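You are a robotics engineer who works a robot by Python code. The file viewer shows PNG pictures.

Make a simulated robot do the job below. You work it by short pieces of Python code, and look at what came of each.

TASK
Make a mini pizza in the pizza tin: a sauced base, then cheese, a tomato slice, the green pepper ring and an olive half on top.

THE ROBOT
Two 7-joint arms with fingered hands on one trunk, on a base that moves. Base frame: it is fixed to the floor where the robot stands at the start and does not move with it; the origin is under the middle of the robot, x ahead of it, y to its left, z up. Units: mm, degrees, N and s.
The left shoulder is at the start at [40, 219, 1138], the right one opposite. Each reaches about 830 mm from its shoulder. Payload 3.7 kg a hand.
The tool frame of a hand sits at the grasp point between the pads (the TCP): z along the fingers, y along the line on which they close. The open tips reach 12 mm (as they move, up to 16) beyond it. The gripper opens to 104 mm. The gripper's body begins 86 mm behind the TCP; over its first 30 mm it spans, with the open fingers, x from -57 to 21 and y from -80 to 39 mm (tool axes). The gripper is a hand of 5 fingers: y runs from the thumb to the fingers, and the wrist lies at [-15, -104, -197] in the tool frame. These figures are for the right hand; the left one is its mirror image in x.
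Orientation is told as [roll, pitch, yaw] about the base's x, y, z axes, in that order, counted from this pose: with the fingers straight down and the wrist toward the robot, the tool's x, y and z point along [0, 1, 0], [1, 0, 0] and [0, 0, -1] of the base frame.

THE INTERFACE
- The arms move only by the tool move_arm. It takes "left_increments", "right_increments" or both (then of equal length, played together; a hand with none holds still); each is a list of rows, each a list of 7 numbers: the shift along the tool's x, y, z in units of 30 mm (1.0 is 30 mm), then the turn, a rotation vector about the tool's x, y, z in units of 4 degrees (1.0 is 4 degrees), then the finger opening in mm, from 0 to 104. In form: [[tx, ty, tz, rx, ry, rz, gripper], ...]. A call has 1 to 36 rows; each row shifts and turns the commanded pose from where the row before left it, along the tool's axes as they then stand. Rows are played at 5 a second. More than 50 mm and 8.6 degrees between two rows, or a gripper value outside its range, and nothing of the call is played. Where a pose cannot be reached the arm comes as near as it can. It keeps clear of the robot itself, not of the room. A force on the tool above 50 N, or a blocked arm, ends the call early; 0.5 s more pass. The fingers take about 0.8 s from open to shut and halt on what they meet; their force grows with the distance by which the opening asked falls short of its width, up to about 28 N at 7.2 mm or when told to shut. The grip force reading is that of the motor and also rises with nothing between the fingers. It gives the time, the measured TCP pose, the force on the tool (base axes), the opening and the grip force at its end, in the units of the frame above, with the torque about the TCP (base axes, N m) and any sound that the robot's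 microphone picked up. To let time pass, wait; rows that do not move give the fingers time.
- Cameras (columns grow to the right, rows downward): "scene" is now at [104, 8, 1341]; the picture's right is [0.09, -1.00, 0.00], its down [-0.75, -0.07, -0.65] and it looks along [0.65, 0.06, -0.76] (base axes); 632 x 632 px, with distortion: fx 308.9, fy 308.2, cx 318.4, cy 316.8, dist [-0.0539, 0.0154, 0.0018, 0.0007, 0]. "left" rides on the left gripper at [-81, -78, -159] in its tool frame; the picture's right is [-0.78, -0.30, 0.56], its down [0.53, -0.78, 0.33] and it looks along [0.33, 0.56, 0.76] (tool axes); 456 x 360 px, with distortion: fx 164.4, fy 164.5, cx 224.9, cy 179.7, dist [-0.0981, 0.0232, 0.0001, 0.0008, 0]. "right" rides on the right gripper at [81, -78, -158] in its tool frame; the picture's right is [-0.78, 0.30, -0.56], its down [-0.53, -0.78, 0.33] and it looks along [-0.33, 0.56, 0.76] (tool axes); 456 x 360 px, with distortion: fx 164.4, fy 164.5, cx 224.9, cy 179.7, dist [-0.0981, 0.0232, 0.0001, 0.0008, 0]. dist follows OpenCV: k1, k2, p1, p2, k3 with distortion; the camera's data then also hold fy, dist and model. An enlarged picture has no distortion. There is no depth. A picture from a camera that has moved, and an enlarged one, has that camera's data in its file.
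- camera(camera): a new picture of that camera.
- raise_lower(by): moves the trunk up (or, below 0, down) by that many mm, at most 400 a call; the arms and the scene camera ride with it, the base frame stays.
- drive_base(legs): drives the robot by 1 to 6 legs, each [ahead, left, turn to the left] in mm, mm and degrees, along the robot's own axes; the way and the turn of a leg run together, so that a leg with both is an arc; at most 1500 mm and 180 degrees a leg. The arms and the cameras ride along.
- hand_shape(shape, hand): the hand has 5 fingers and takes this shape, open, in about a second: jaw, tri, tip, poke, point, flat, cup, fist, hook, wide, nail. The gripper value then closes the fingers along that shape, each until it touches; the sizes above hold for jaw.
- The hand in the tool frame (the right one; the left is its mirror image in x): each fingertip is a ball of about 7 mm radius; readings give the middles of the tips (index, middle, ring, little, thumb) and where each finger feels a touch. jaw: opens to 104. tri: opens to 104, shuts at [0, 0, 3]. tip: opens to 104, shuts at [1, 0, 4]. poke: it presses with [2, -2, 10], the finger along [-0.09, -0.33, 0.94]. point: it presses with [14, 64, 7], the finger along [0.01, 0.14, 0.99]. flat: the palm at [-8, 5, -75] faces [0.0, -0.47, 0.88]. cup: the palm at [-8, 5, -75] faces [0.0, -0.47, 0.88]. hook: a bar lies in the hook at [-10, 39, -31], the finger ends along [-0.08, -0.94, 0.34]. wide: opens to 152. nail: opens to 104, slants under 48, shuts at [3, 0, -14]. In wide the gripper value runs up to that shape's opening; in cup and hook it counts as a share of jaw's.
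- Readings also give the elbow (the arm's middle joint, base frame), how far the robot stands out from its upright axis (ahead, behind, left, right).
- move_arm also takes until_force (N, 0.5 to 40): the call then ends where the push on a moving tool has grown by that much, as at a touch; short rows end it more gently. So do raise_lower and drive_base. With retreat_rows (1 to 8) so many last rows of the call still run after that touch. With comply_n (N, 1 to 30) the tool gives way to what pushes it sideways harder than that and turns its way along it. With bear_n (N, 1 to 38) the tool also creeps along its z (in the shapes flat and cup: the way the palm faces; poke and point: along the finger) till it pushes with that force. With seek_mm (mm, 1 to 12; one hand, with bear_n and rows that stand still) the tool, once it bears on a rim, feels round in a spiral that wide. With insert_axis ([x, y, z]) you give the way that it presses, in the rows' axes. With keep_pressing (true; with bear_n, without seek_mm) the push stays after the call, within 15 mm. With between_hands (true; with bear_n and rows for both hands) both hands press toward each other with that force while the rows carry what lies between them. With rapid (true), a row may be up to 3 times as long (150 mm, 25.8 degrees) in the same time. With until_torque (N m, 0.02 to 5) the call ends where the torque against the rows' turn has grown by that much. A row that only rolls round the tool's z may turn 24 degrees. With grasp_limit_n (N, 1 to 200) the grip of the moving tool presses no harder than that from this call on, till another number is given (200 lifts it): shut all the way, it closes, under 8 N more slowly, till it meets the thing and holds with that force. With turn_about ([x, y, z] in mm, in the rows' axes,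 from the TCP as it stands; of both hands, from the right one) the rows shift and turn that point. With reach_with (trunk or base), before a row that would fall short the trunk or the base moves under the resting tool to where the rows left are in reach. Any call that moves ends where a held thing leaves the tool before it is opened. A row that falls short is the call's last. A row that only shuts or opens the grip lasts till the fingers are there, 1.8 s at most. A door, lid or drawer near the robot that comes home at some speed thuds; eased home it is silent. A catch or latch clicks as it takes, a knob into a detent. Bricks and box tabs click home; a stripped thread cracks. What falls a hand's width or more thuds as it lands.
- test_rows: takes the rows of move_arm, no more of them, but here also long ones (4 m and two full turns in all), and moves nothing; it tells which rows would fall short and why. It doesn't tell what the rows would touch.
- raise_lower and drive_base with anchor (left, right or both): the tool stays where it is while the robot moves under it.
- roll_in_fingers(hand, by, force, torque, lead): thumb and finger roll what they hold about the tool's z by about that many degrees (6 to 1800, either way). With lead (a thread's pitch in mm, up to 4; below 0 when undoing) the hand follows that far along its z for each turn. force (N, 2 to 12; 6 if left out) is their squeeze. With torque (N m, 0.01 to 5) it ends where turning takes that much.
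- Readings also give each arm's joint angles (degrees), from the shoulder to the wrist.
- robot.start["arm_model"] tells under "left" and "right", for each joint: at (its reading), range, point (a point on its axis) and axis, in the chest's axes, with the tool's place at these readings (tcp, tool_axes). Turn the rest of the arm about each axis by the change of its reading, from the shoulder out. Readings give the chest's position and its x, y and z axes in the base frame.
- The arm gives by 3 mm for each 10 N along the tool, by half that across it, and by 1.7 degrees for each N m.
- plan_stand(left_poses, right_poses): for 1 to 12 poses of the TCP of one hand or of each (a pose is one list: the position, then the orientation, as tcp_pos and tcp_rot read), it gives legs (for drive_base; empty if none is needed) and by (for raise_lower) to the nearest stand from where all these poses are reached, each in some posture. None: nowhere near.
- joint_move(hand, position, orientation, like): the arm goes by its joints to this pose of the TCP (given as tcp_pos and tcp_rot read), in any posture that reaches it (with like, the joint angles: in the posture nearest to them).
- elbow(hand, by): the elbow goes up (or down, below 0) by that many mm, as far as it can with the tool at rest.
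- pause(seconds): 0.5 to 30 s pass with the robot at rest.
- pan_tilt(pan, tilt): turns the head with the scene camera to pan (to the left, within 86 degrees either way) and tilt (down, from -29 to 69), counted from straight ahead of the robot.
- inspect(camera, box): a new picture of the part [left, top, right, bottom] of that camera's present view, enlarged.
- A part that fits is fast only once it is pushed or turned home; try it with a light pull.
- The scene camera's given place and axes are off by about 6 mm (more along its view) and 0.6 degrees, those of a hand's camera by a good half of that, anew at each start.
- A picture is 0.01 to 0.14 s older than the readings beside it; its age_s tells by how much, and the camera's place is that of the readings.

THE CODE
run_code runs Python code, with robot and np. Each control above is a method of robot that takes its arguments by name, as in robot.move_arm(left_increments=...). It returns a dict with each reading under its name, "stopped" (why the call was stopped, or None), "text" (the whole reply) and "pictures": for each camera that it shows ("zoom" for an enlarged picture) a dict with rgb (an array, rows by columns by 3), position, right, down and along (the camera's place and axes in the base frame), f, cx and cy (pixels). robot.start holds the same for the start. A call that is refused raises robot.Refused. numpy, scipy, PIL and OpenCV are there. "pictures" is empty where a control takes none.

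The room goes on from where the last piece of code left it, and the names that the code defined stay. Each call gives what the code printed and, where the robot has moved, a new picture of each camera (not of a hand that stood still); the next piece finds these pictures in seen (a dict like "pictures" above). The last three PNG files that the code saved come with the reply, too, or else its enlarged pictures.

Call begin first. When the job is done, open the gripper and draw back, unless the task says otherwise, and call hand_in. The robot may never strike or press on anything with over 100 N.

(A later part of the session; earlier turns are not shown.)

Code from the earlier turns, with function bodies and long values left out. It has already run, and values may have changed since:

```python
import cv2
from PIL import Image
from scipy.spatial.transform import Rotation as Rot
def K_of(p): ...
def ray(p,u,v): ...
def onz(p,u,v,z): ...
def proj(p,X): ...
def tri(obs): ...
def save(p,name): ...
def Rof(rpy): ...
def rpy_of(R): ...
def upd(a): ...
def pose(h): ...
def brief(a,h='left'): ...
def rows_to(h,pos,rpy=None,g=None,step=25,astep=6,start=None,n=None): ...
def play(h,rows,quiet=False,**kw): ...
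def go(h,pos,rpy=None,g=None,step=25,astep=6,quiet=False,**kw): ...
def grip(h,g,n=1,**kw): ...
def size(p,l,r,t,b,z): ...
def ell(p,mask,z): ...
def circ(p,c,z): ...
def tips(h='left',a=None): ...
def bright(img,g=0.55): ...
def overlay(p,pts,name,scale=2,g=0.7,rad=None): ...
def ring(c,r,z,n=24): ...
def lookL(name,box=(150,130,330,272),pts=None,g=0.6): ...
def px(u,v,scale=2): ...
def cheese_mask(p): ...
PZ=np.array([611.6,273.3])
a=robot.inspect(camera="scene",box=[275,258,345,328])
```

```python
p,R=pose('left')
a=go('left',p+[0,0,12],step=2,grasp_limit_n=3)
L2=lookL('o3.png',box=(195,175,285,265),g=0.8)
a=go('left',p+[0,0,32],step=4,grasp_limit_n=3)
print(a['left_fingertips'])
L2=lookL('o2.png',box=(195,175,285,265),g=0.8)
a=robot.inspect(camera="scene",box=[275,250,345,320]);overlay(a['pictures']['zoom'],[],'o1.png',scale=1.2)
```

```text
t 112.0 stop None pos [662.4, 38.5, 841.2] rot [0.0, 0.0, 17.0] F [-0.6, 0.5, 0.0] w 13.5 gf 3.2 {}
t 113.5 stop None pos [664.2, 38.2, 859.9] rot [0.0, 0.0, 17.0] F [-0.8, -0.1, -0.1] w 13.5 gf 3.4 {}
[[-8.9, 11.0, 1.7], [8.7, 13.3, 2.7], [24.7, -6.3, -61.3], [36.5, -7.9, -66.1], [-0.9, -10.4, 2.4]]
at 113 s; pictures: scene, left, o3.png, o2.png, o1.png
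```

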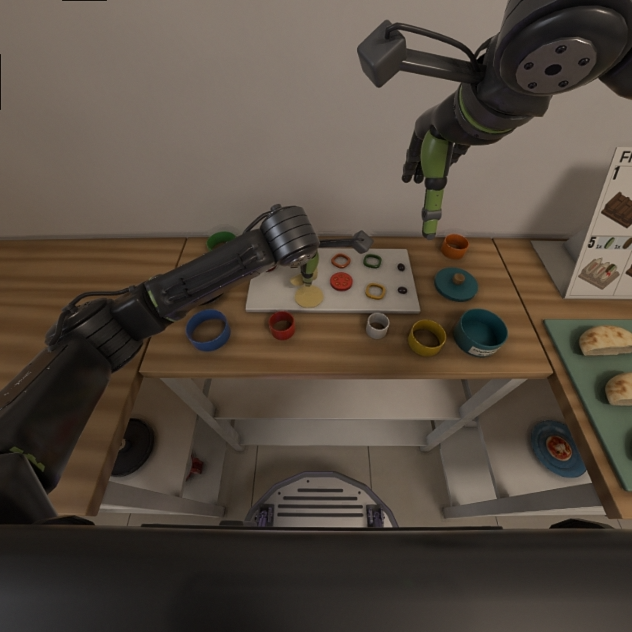

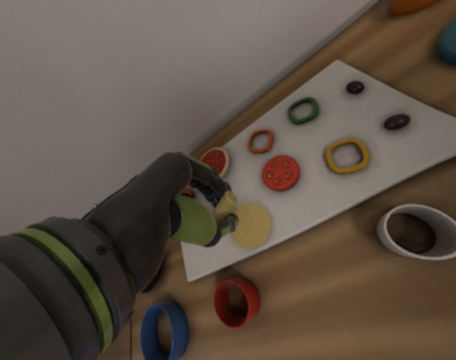

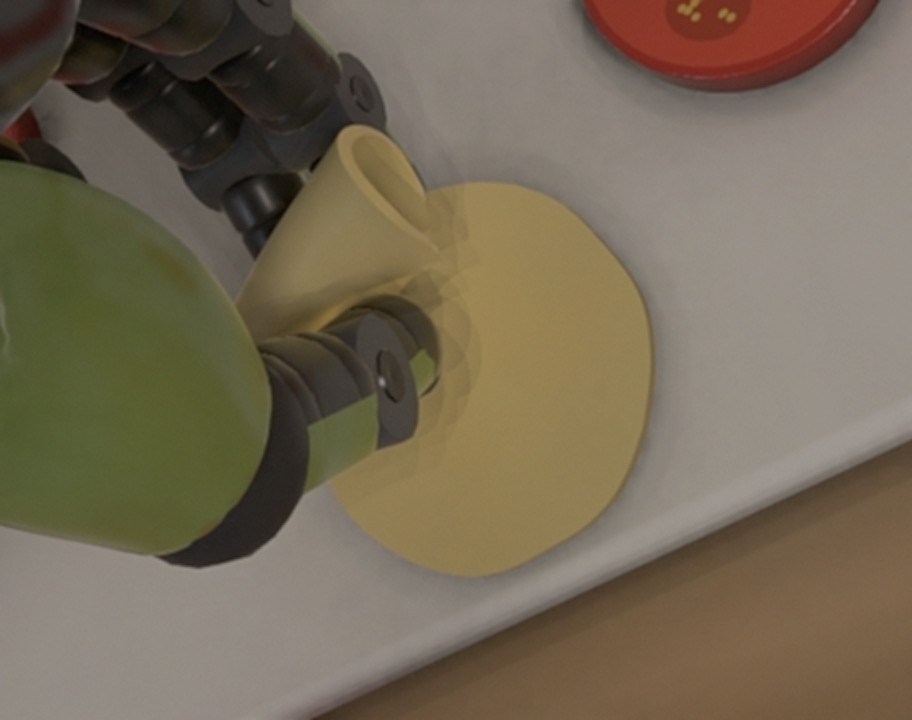

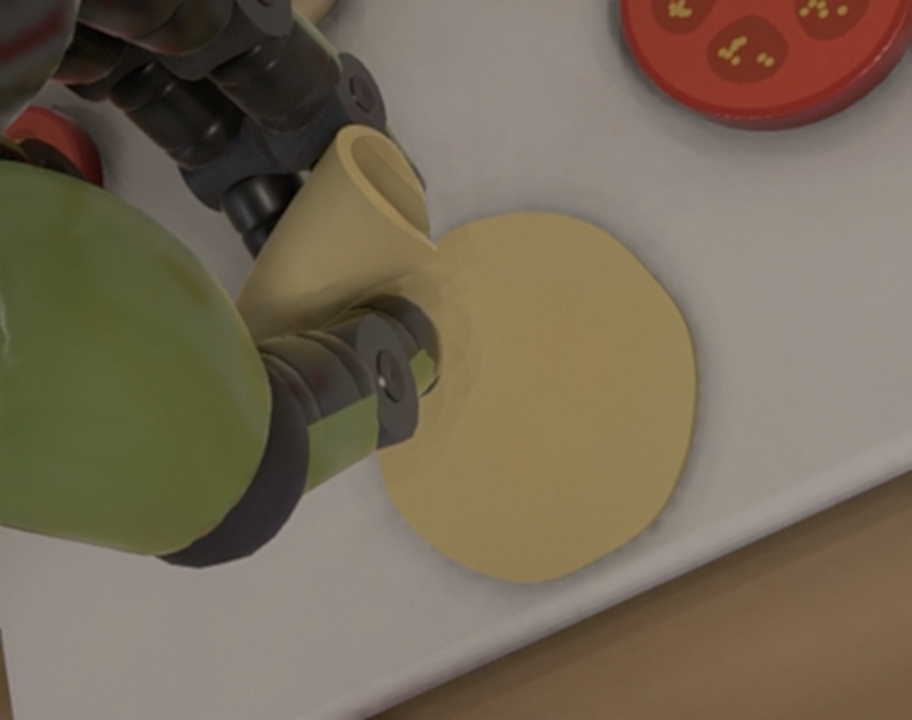

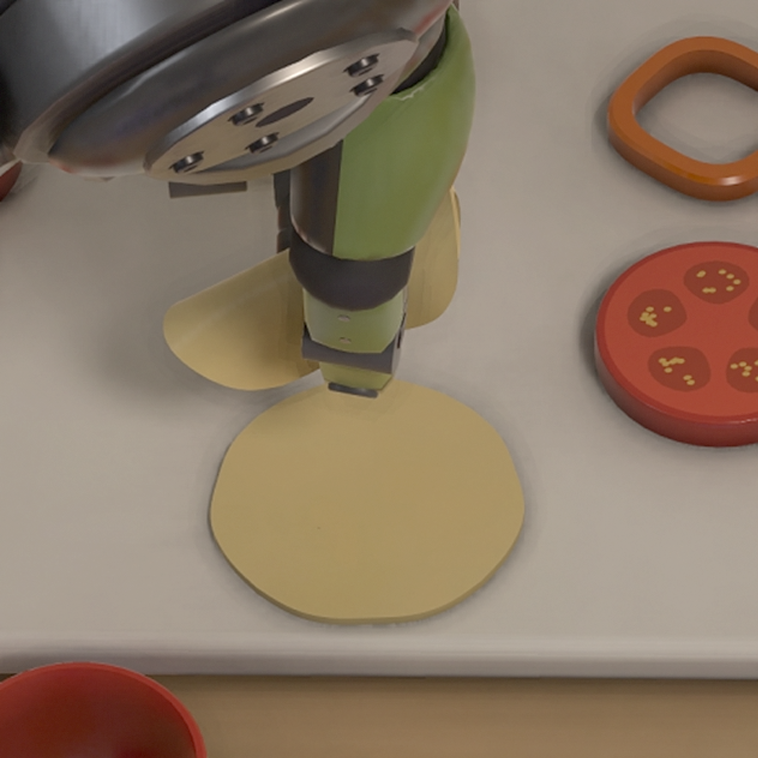

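```python
xt=Rof([0,0,17])[:,0]
T=np.r_[PZ,0]-6.5*xt
a=go('left',[T[0],T[1],864],[0,0,17],step=14,grasp_limit_n=3)
a=go('left',[T[0],T[1],838],[0,0,17],step=5,grasp_limit_n=3)
L2=lookL('o2.png',box=(185,165,295,265),g=0.8,pts=ring(PZ,35.5,809))
a=robot.inspect(camera="scene",box=[165,245,245,325]);overlay(a['pictures']['zoom'],[],'o1.png',scale=1.2)
```

```text
t 117.9 stop None pos [612.6, 266.2, 864.0] rot [0.0, 0.0, 17.0] F [-0.3, 0.4, -1.0] w 13.5 gf 2.9 {}
t 119.5 stop None pos [612.5, 267.8, 836.4] rot [0.0, 0.0, 17.0] F [0.0, 1.0, 0.3] w 13.5 gf 3.0 {}
at 120 s; pictures: scene, left, o2.png, o1.png
```

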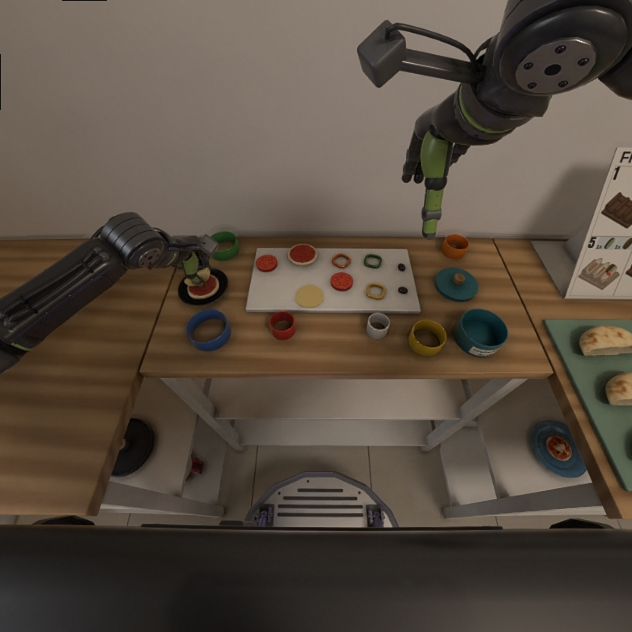

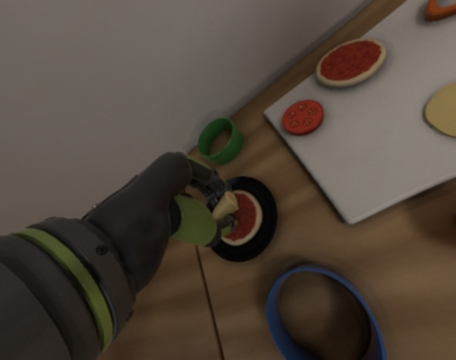

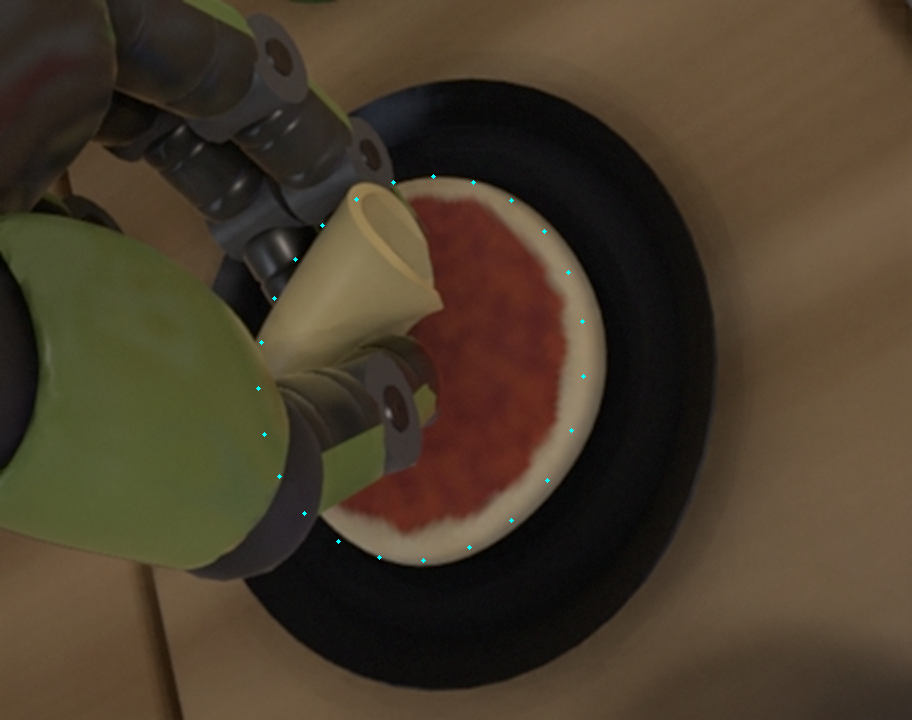

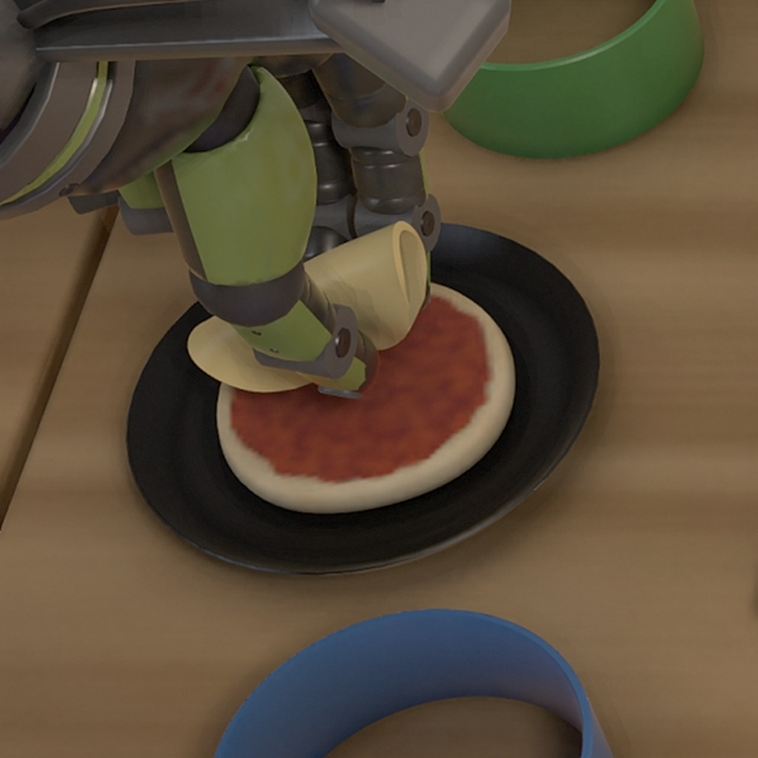

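```python
print(circ(L2,[px(*q) for q in [(450,177),(540,217),(605,350),(570,470),(430,566),(335,528)]],809))
PZ=np.array([611.3,272.0])
T=np.r_[PZ,0]-6.5*xt
a=go('left',[T[0],T[1],822],[0,0,17],step=1.0,until_force=1.0,grasp_limit_n=3)
L2=lookL('o3.png',box=(185,165,295,265),g=0.8,pts=ring(PZ,35.5,809))
a=robot.inspect(camera="scene",box=[165,245,245,325]);overlay(a['pictures']['zoom'],[],'o1.png',scale=1.2)
```

```text
(array([610.5, 269.9]), np.float64(70.4), 0.44)
t 122.8 stop stopped in row 14 (left hand): the force on the tool changed by as much as was asked; the commanded pose now lies on the row's line, as far along as the tool got pos [614.1, 265.9, 825.5] rot [0.0, 0.1, 16.9] F [-0.3, 0.2, 1.1] w 13.5 gf 2.8 {'left_touch': [None, None, None, None, [-4.2, -14.0, 12.1]]}
at 123 s; pictures: scene, left, o3.png, o1.png
```

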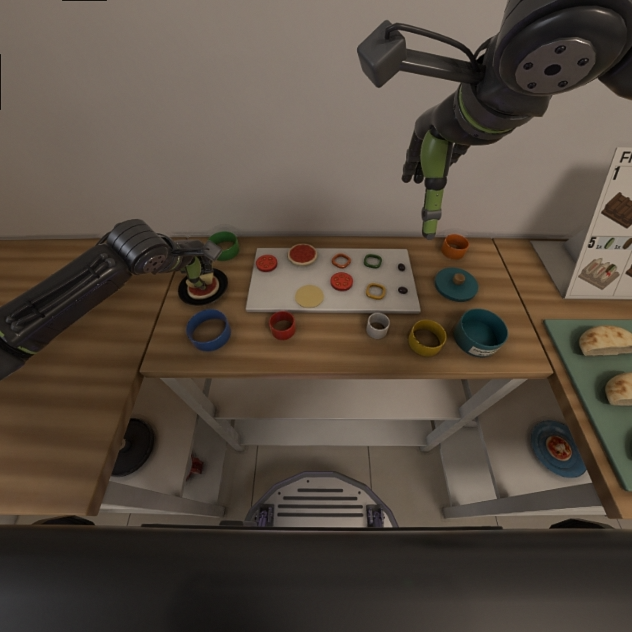

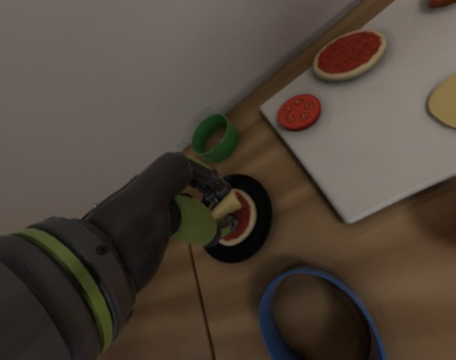

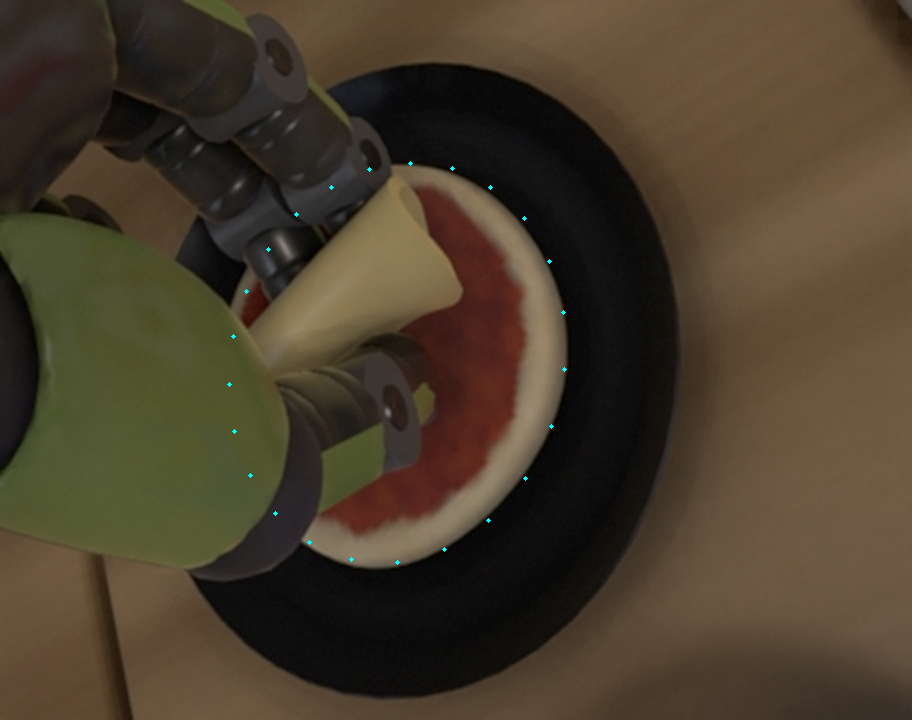

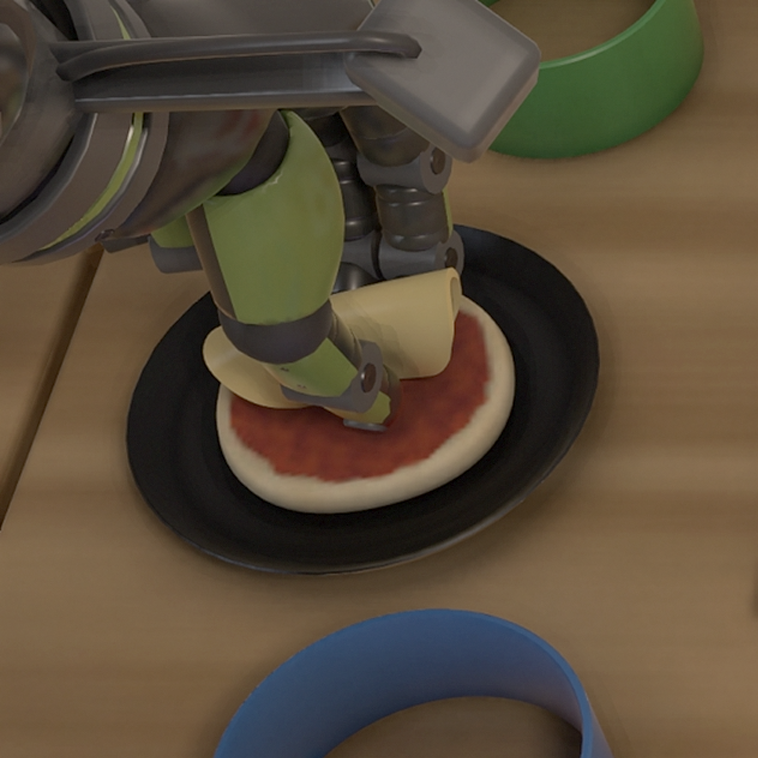

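```python
p,R=pose('left')
a=go('left',[p[0]-0.7,p[1],828.2],step=1.0,grasp_limit_n=3)
a=play('left',[[0,0,0,0,0,0,g] for g in (14,18,22,26,30,34,38)])
print(a['left_fingertips'])
L2=lookL('o3.png',box=(185,165,295,265),g=0.8,pts=ring(PZ,35.5,809))
a=robot.inspect(camera="scene",box=[165,245,245,325]);overlay(a['pictures']['zoom'],[],'o1.png',scale=1.2)
```

```text
t 123.7 stop None pos [612.2, 266.8, 828.1] rot [0.0, 0.1, 16.9] F [0.0, 0.1, 0.6] w 13.5 gf 3.1 {}
t 126.9 stop None pos [612.4, 266.7, 828.2] rot [0.0, 0.0, 16.9] F [0.6, -1.0, -0.3] w 34.5 gf 0.1 {'left_mean force': [0.01, -0.07, -0.09], 'right_mean force': [0.01, -0.04, 0.18]}
[[-9.4, 25.3, 4.2], [9.6, 26.0, 3.7], [24.6, -7.2, -55.9], [35.3, -7.7, -62.1], [0.7, -26.1, 3.3]]
at 127 s; pictures: scene, left, o3.png, o1.png
```

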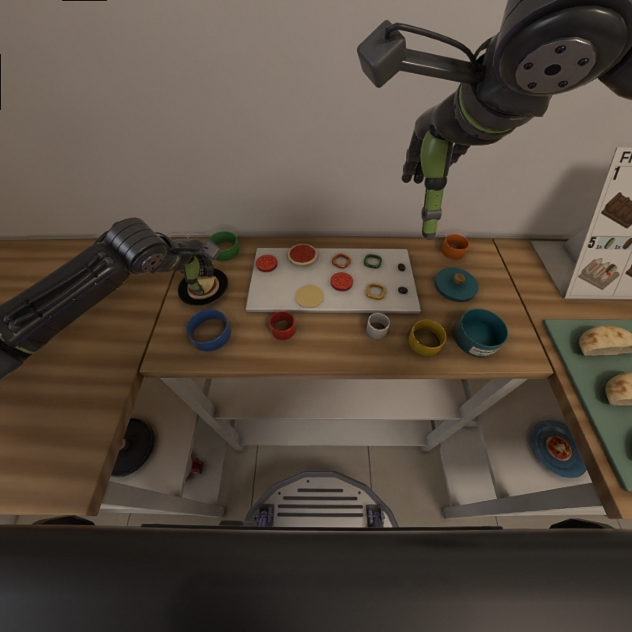

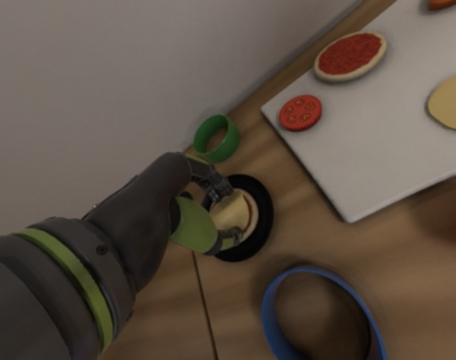

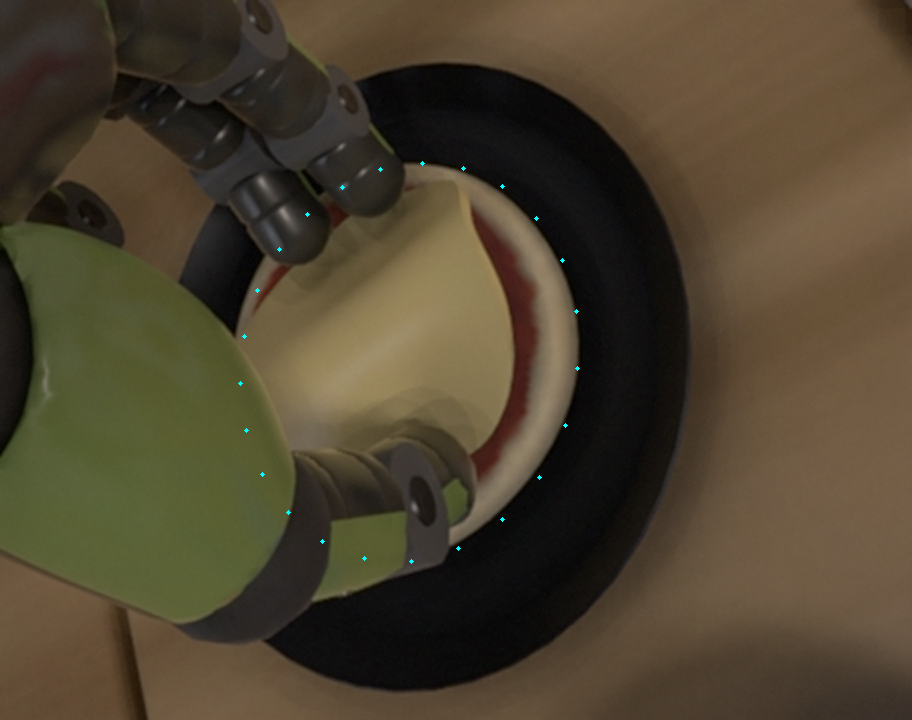

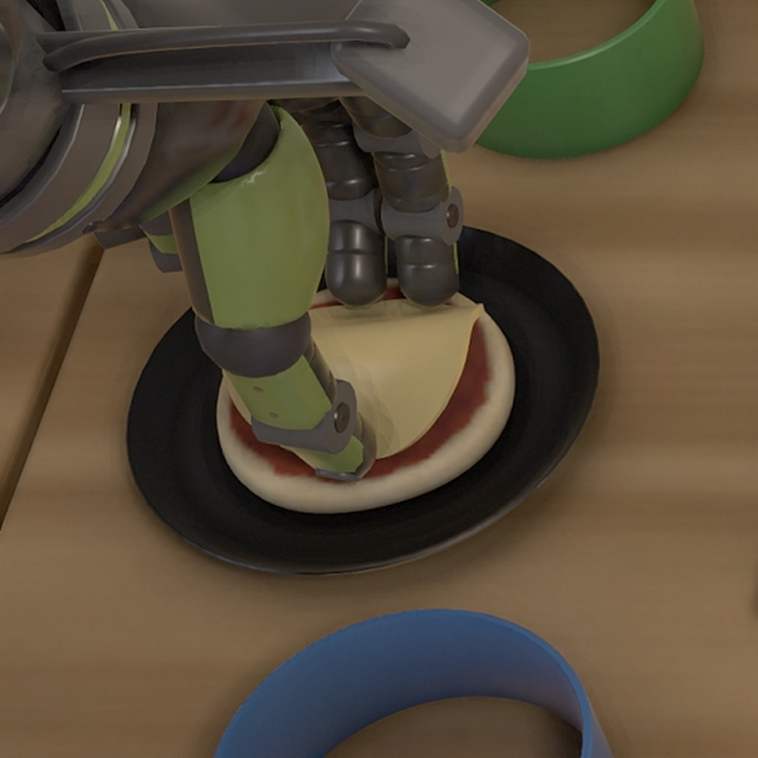

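```python
a=play('left',[[0,0,0,0,0,0,g] for g in (42,46,50,54,58,62,66)])
p,R=pose('left')
a=go('left',p+[0,0,10],step=3)
a=go('left',p+[-5,15,45],step=10,g=80)
L2=lookL('o3.png',box=(200,165,310,265),g=0.8,pts=ring(PZ,35.5,809))
a=robot.inspect(camera="scene",box=[165,245,245,325]);overlay(a['pictures']['zoom'],[],'o1.png',scale=1.2)
```

```text
t 129.8 stop None pos [612.4, 266.6, 828.2] rot [0.0, 0.0, 16.9] F [0.5, -0.4, -0.3] w 66.6 gf 0.0 {'left_mean force': [0.04, 0.05, -0.26], 'right_mean force': [-0.14, -0.04, 0.03]}
t 131.1 stop None pos [613.8, 265.9, 837.9] rot [0.0, 0.0, 16.9] F [0.4, 0.4, -0.7] w 66.7 gf 0.0 {}
t 132.4 stop None pos [607.2, 282.8, 873.6] rot [0.0, 0.0, 16.9] F [0.0, 0.8, 0.2] w 82.7 gf 0.1 {}
at 132 s; pictures: scene, left, o3.png, o1.png
```

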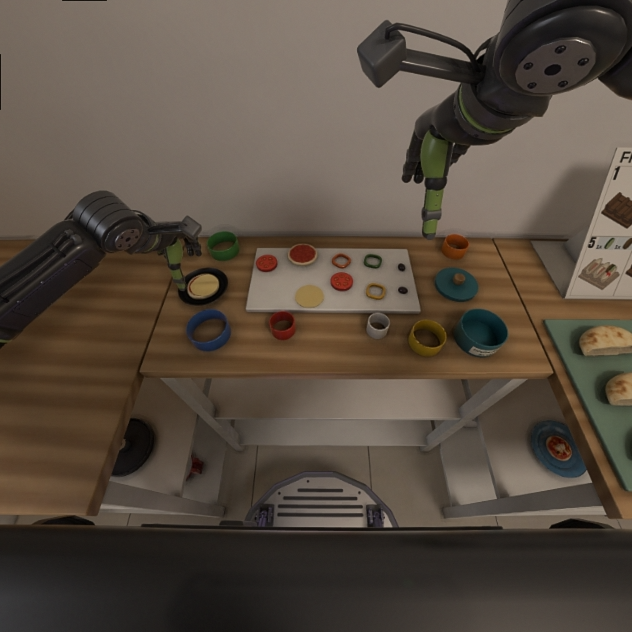

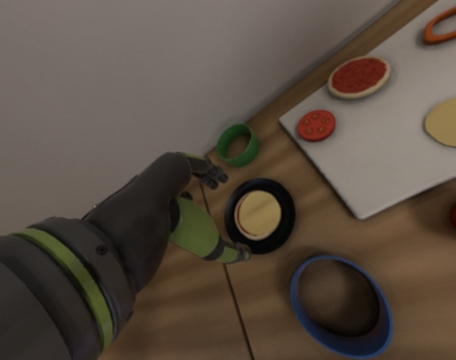

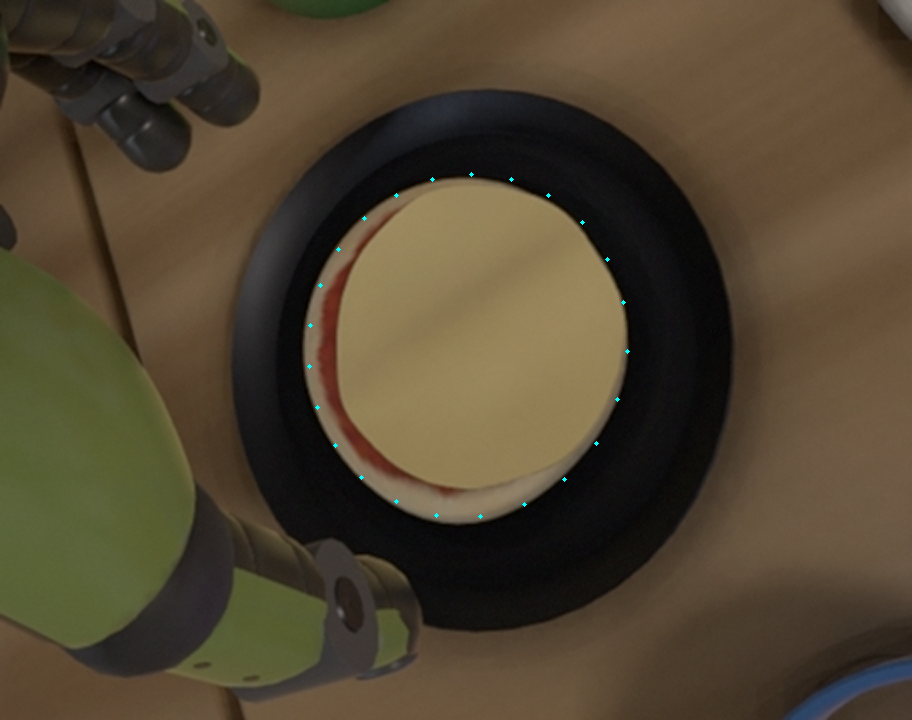

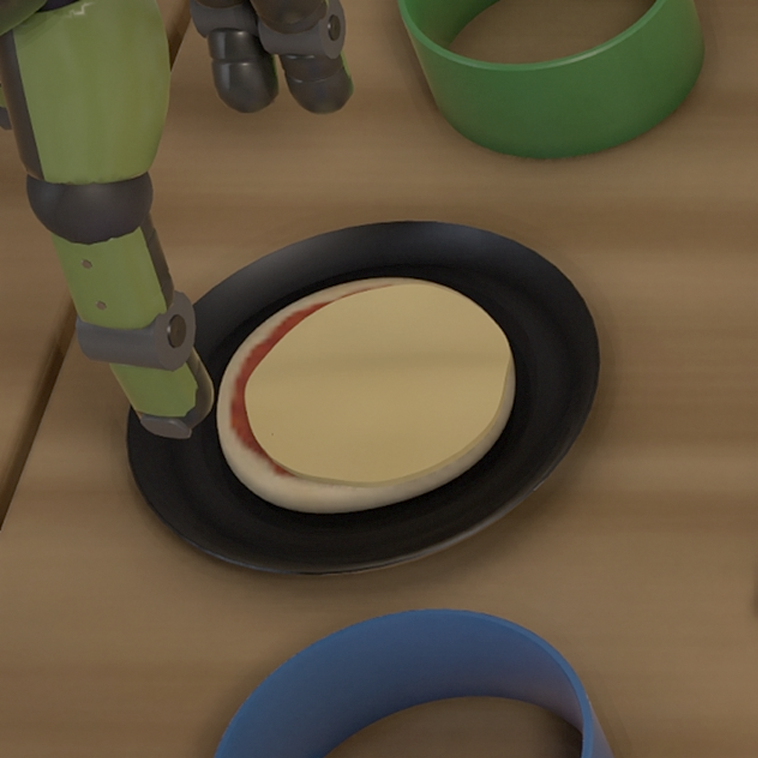

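```python
print('cheese',circ(L2,[px(*q) for q in [(337,350),(360,255),(420,196),(490,184),(560,208),(612,280),(624,350),(600,420),(550,467),(470,488),(400,467),(355,418)]],815))
print('base',circ(L2,[px(*q) for q in [(304,350),(330,260),(390,196),(455,178),(620,395),(560,478),(460,523),(380,498),(325,435)]],809))
print('tin',circ(L2,[px(*q) for q in [(233,360),(300,180),(480,89),(660,170),(733,350),(670,530),(480,631)]],811))
a=go('left',[711,158.5,875],[0,0,17],g=66,step=22)
a=go('left',[711,158.5,852],[0,0,17],g=66,step=10)
L3=lookL('o1.png',pts=ring((711.6,158.6),24.5,820))
```

```text
cheese (array([610.7, 266.3]), np.float64(61.6), 0.29)
base (array([610.9, 272.8]), np.float64(71.4), 0.4)
tin (array([610.6, 272.2]), np.float64(109.5), 0.32)
t 135.0 stop None pos [710.6, 158.3, 873.9] rot [0.0, 0.0, 16.9] F [0.2, -0.4, 0.0] w 67.5 gf 0.1 {}
t 136.0 stop None pos [710.8, 157.9, 853.0] rot [0.0, 0.1, 17.4] F [-0.7, 0.1, -0.8] w 67.5 gf 0.1 {}
at 136 s; pictures: scene, left, o1.png
```

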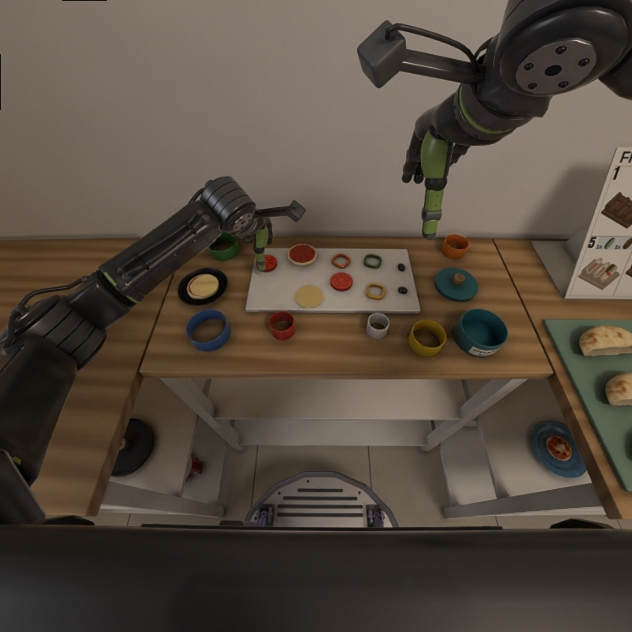

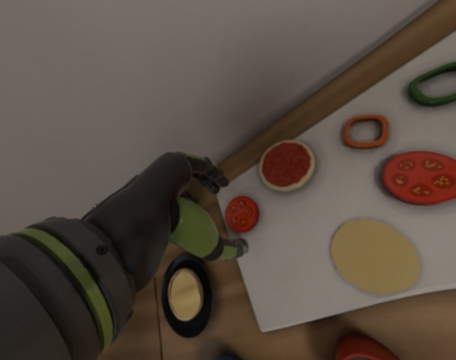

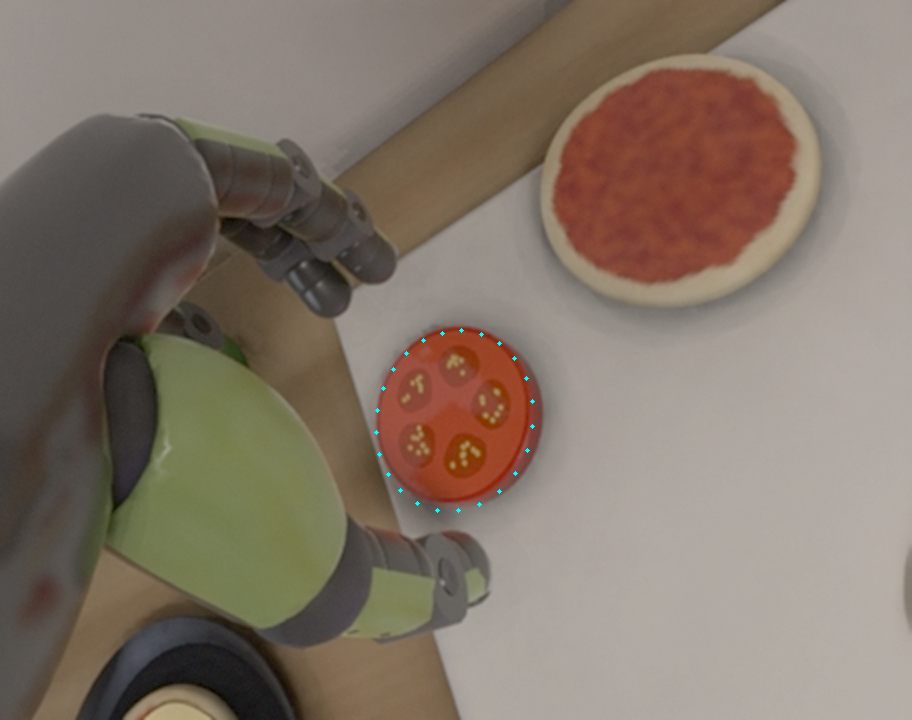

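```python
c,d,e=circ(L3,[px(*q) for q in [(376,425),(400,357),(460,326),(515,358),(530,410),(505,478),(450,502),(395,478)]],820);print(c,d,e)
a=go('left',[c[0],c[1],833],[0,0,17],g=64,step=6,until_force=2)
if not a['stopped']:
    a=go('left',[c[0],c[1],820],[0,0,17],g=64,step=1.2,until_force=1.5)
L3=lookL('o1.png',box=(185,165,295,265))
a=grip('left',54,grasp_limit_n=4)
a=grip('left',36,n=2,grasp_limit_n=4)
print(a['left_fingertips'])
p,R=pose('left');ztom=p[2]
L3=lookL('o2.png',box=(185,165,295,265))
a=go('left',p+[0,0,16],step=3)
L3=lookL('o3.png',box=(185,165,295,265))
```

```text
[713.1 158.6] 48.2 0.22
t 137.3 stop None pos [712.8, 158.3, 832.5] rot [0.1, -0.4, 16.8] F [0.2, -0.1, 0.7] w 64.9 gf 0.1 {}
t 139.8 stop stopped in row 10 (left hand): the force on the tool changed by as much as was asked; the commanded pose now lies on the row's line, as far along as the tool got pos [713.9, 157.3, 823.2] rot [0.2, 0.2, 16.9] F [0.2, 0.7, 0.9] w 65.4 gf 0.1 {'left_touch': [None, [12.9, 38.1, 11.8], None, None, None]}
t 140.9 stop None pos [714.1, 158.9, 824.2] rot [0.2, 0.2, 16.9] F [-0.1, -0.4, -0.1] w 53.2 gf 0.1 {'left_mean force': [0.23, 0.29, 0.56], 'left_touch': [None, [13.2, 32.3, 11.6], None, None, None], 'right_mean force': [-0.18, -0.29, 0.3]}
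t 142.0 stop None pos [714.0, 158.5, 824.4] rot [0.1, 0.2, 16.9] F [-0.6, 0.2, 1.6] w 44.2 gf 4.3 {'left_mean force': [0.14, 0.11, 0.54], 'left_touch': [[-8.5, 25.3, 5.8], [7.1, 23.6, 4.9], None, None, [-1.2, -23.5, 4.1]], 'right_mean force': [-0.27, -0.32, -0.13]}
[[-8.6, 28.9, 4.2], [8.9, 29.4, 3.9], [25.2, -6.8, -59.2], [35.0, -8.4, -64.9], [-0.3, -30.1, 2.5]]
t 143.5 stop stopped in row 6 (left hand): the held thing left the tool; the commanded pose is now the measured one pos [713.5, 158.2, 833.9] rot [0.2, 0.2, 16.9] F [-0.2, 0.4, -0.3] w 33.1 gf 3.4 {}
at 144 s; pictures: scene, left, o1.png, o2.png, o3.png
```

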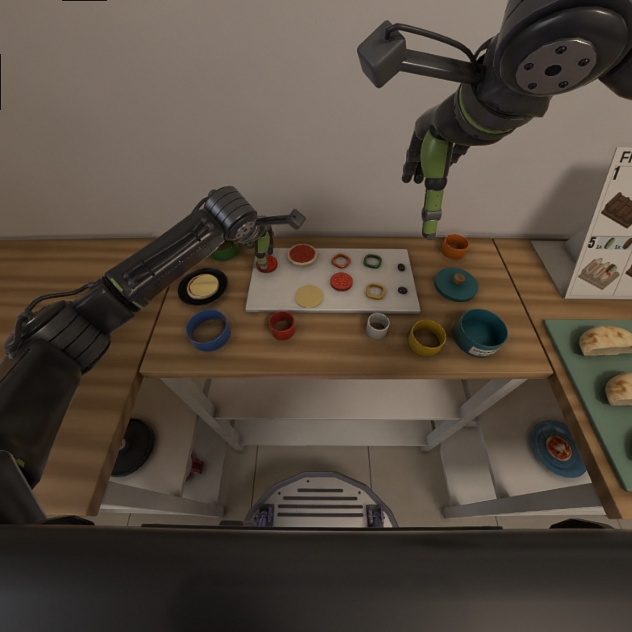

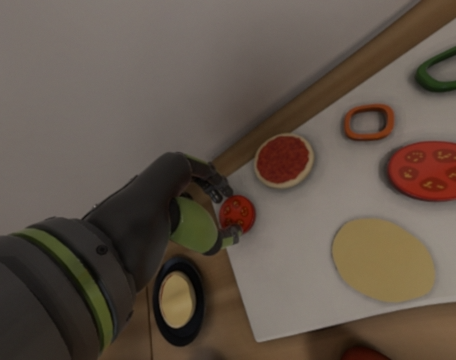

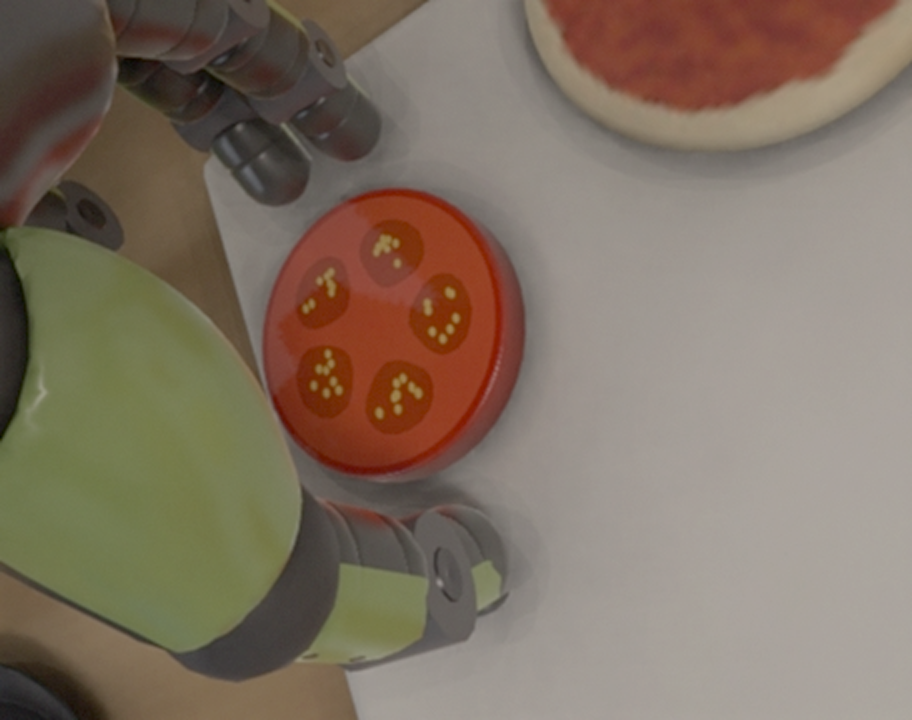

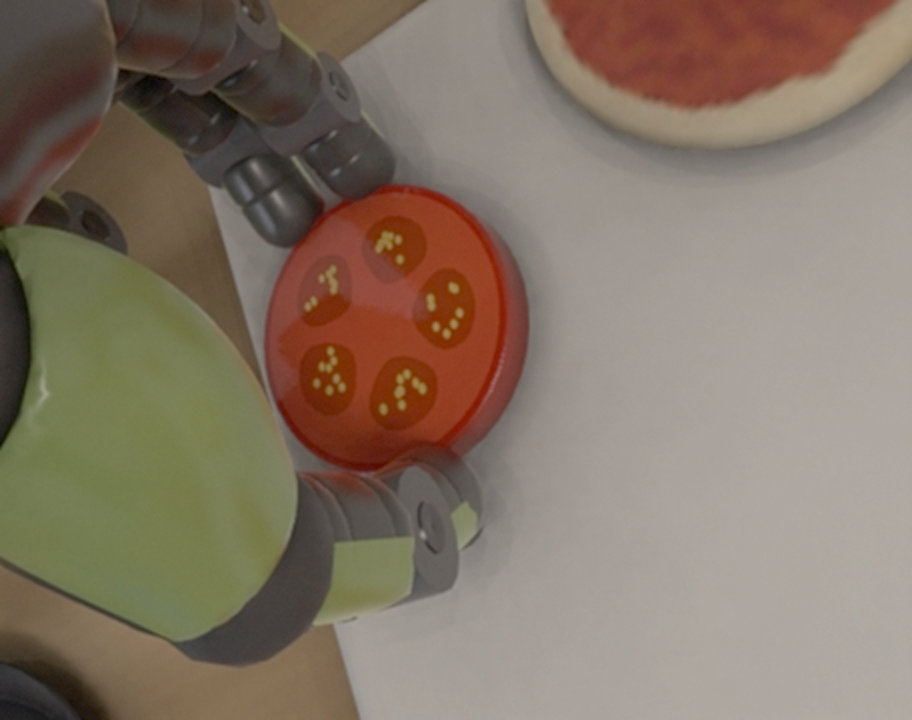

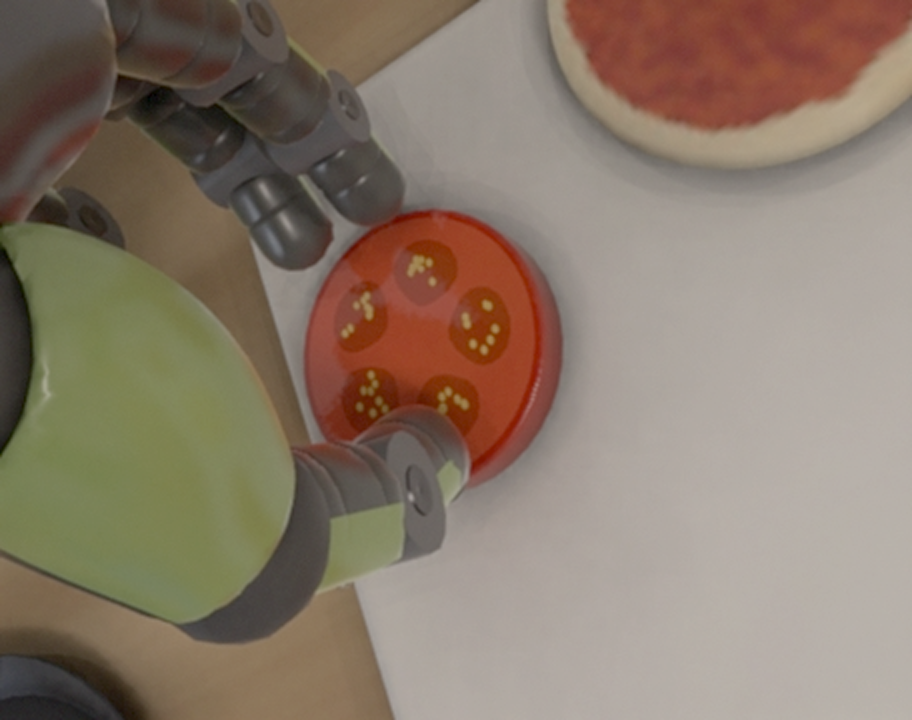

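```python
a=go('left',[713,158.5,850],[0,0,17],g=60,step=8)
a=go('left',[640,130,960],[0,0,17],g=60,step=25)
a=upd(robot.hand_shape(shape='nail',hand='left'))
a=go('left',[600,40,960],[0,0,-60],g=58,step=25)
ims=[]
for g in (58,52,46,38):
    a=grip('left',g,n=2,quiet=True);print(g,a['left_gripper_width'],a['left_fingertips'][0],a['left_fingertips'][4])
    s=robot.camera(camera='scene')['pictures']['scene'];q=proj(s,pose('left')[0]+[0,0,14])[0]
    b=robot.inspect(camera='scene',box=[int(q[0]-45),int(q[1]-45),int(q[0]+45),int(q[1]+45)])['pictures']['zoom']
    im=bright(b['rgb'],0.55).copy()
    for t in proj(b,tips()[[0,4]]): cv2.circle(im,(int(t[0]),int(t[1])),2,(0,255,255),-1)
    ims.append(im)
Image.fromarray(np.vstack([np.hstack(ims[:2]),np.hstack(ims[2:])])).save('o1.png')
```

```text
t 144.5 stop None pos [713.1, 159.0, 851.5] rot [0.1, 0.2, 16.9] F [-0.7, 0.1, -0.4] w 59.4 gf 0.0 {}
t 146.2 stop None pos [639.8, 131.1, 960.8] rot [-0.3, -0.1, 17.1] F [0.0, -0.3, 0.3] w 59.4 gf 0.0 {}
t 150.3 stop None pos [599.3, 38.9, 958.3] rot [0.0, -0.2, -60.0] F [-0.5, -0.3, -0.6] w 58.2 gf 0.1 {}
58 58.2 [-0.1, 36.4, -6.0] [-0.7, -37.1, -6.6]
52 53.6 [-0.2, 31.2, -10.6] [0.5, -33.2, -9.5]
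46 46.4 [-1.4, 30.7, -13.9] [-1.3, -31.0, -15.2]
38 38.6 [-2.5, 25.8, -14.1] [-1.0, -27.1, -15.0]
at 156 s; pictures: scene, left, o1.png
```

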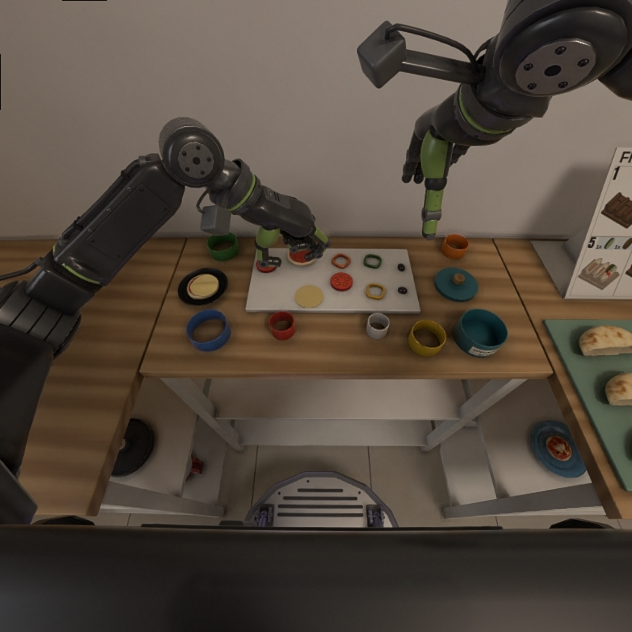

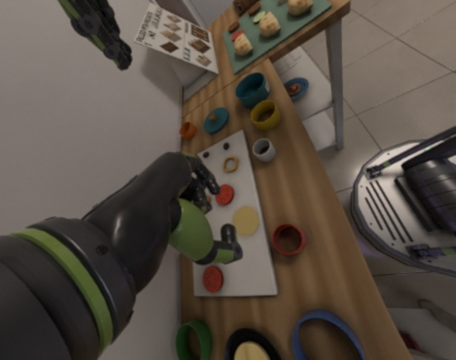

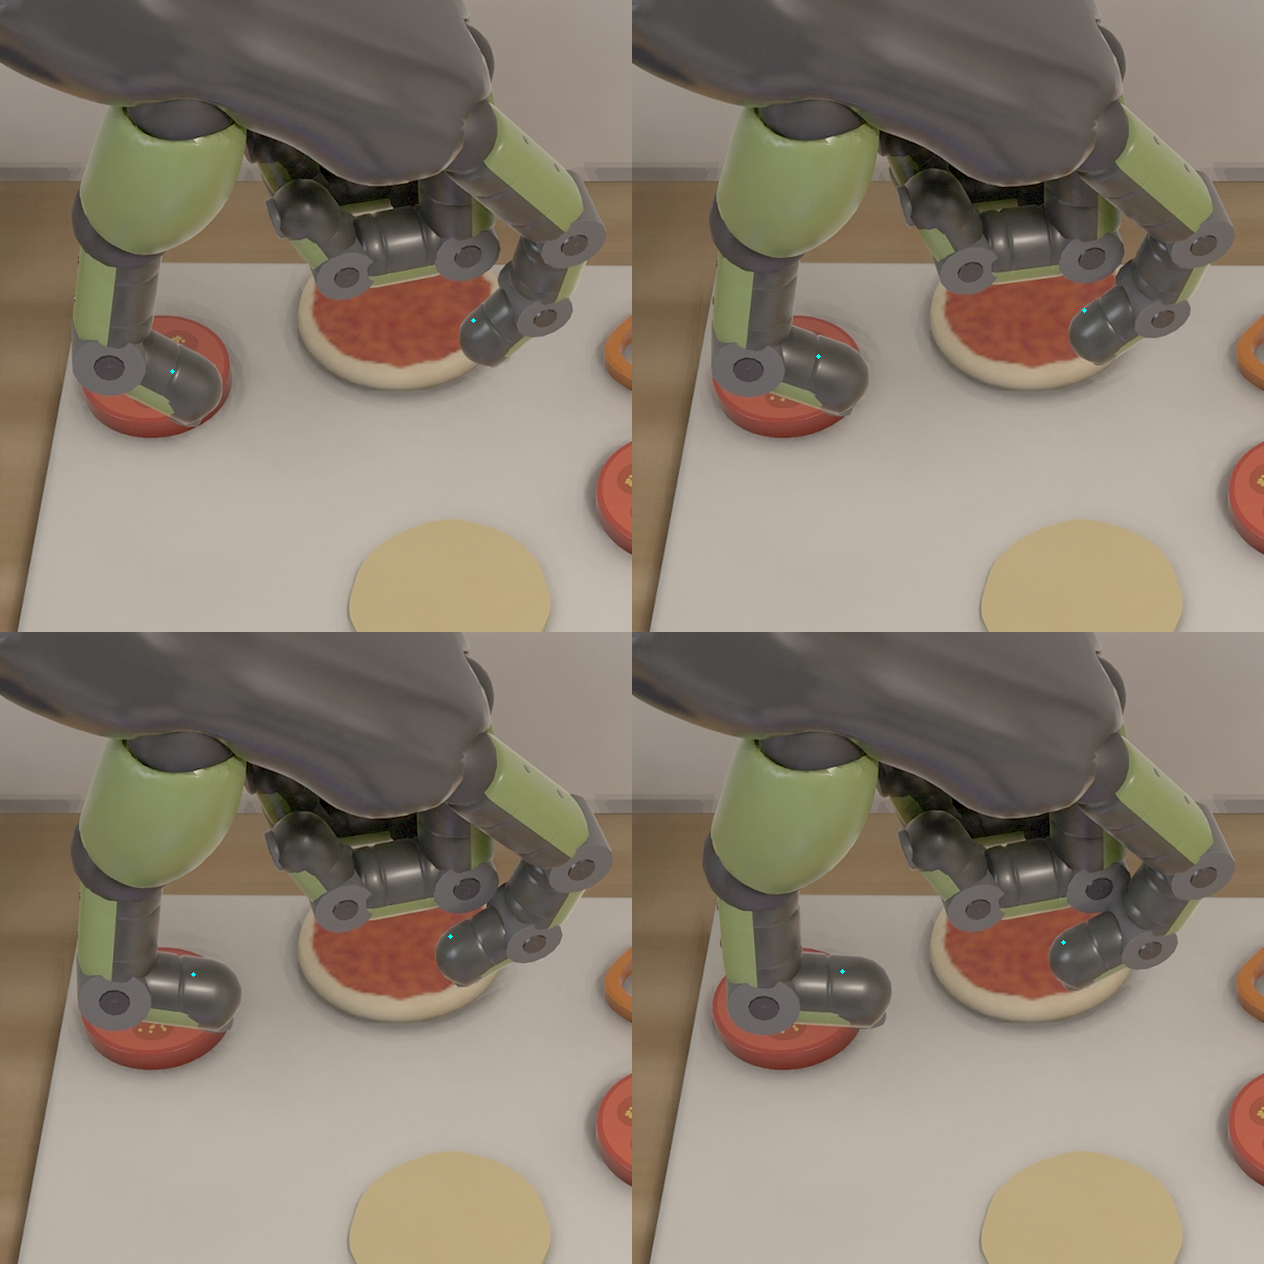

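```python
a=upd(robot.hand_shape(shape='tri',hand='left'))
def tilt_rpy(yaw,rx=0,ry=0):
    return list(rpy_of(Rof([0,0,yaw])@Rot.from_rotvec(np.radians([rx,ry,0])).as_matrix()))
OT=tilt_rpy(-76,-3.5);print(OT)
rows=rows_to('left',[711,162,880],OT,g=66)
print(robot.test_rows(left_increments=rows)['text'])
a=play('left',rows)
a=go('left',[711,162,852],OT,g=66,step=10)
print(a['left_joint angles'],a['left_elbow']);print(tips())
L3=lookL('o1.png',box=(175,155,305,275),pts=ring((713.1,158.6),24.2,819.5))
a=robot.inspect(camera="scene",box=[225,220,310,305]);overlay(a['pictures']['zoom'],[],'o2.png',scale=1.2)
```

```text
[np.float64(0.0), np.float64(-3.4999999999999987), np.float64(-75.99999999999999)]
every row is in reach
left fingertips at the last pose, as now bent (base frame): [[717.0, 102.0, 881.0], [732.0, 110.0, 880.0], [732.0, 178.0, 935.0], [742.0, 182.0, 942.0], [696.0, 218.0, 875.0]]
t 159.0 stop None pos [711.8, 160.9, 880.0] rot [0.0, -3.5, -76.2] F [0.0, -0.2, 0.0] w 66.7 gf 0.2 {}
t 160.1 stop None pos [710.4, 163.3, 852.3] rot [0.0, -3.2, -76.2] F [-0.3, 0.1, 0.8] w 66.7 gf 0.0 {}
[71.1, 14.6, -49.2, 32.4, 90.3, -86.7, -83.4] [405.8, 228.9, 1048.0]
[[712.4 122.5 851.1]
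 [728.5 125.9 850.5]
 [732.7 179.2 907.7]
 [742.9 183.  914. ]
 [702.  203.5 847.1]]
at 160 s; pictures: scene, left, o1.png, o2.png
```

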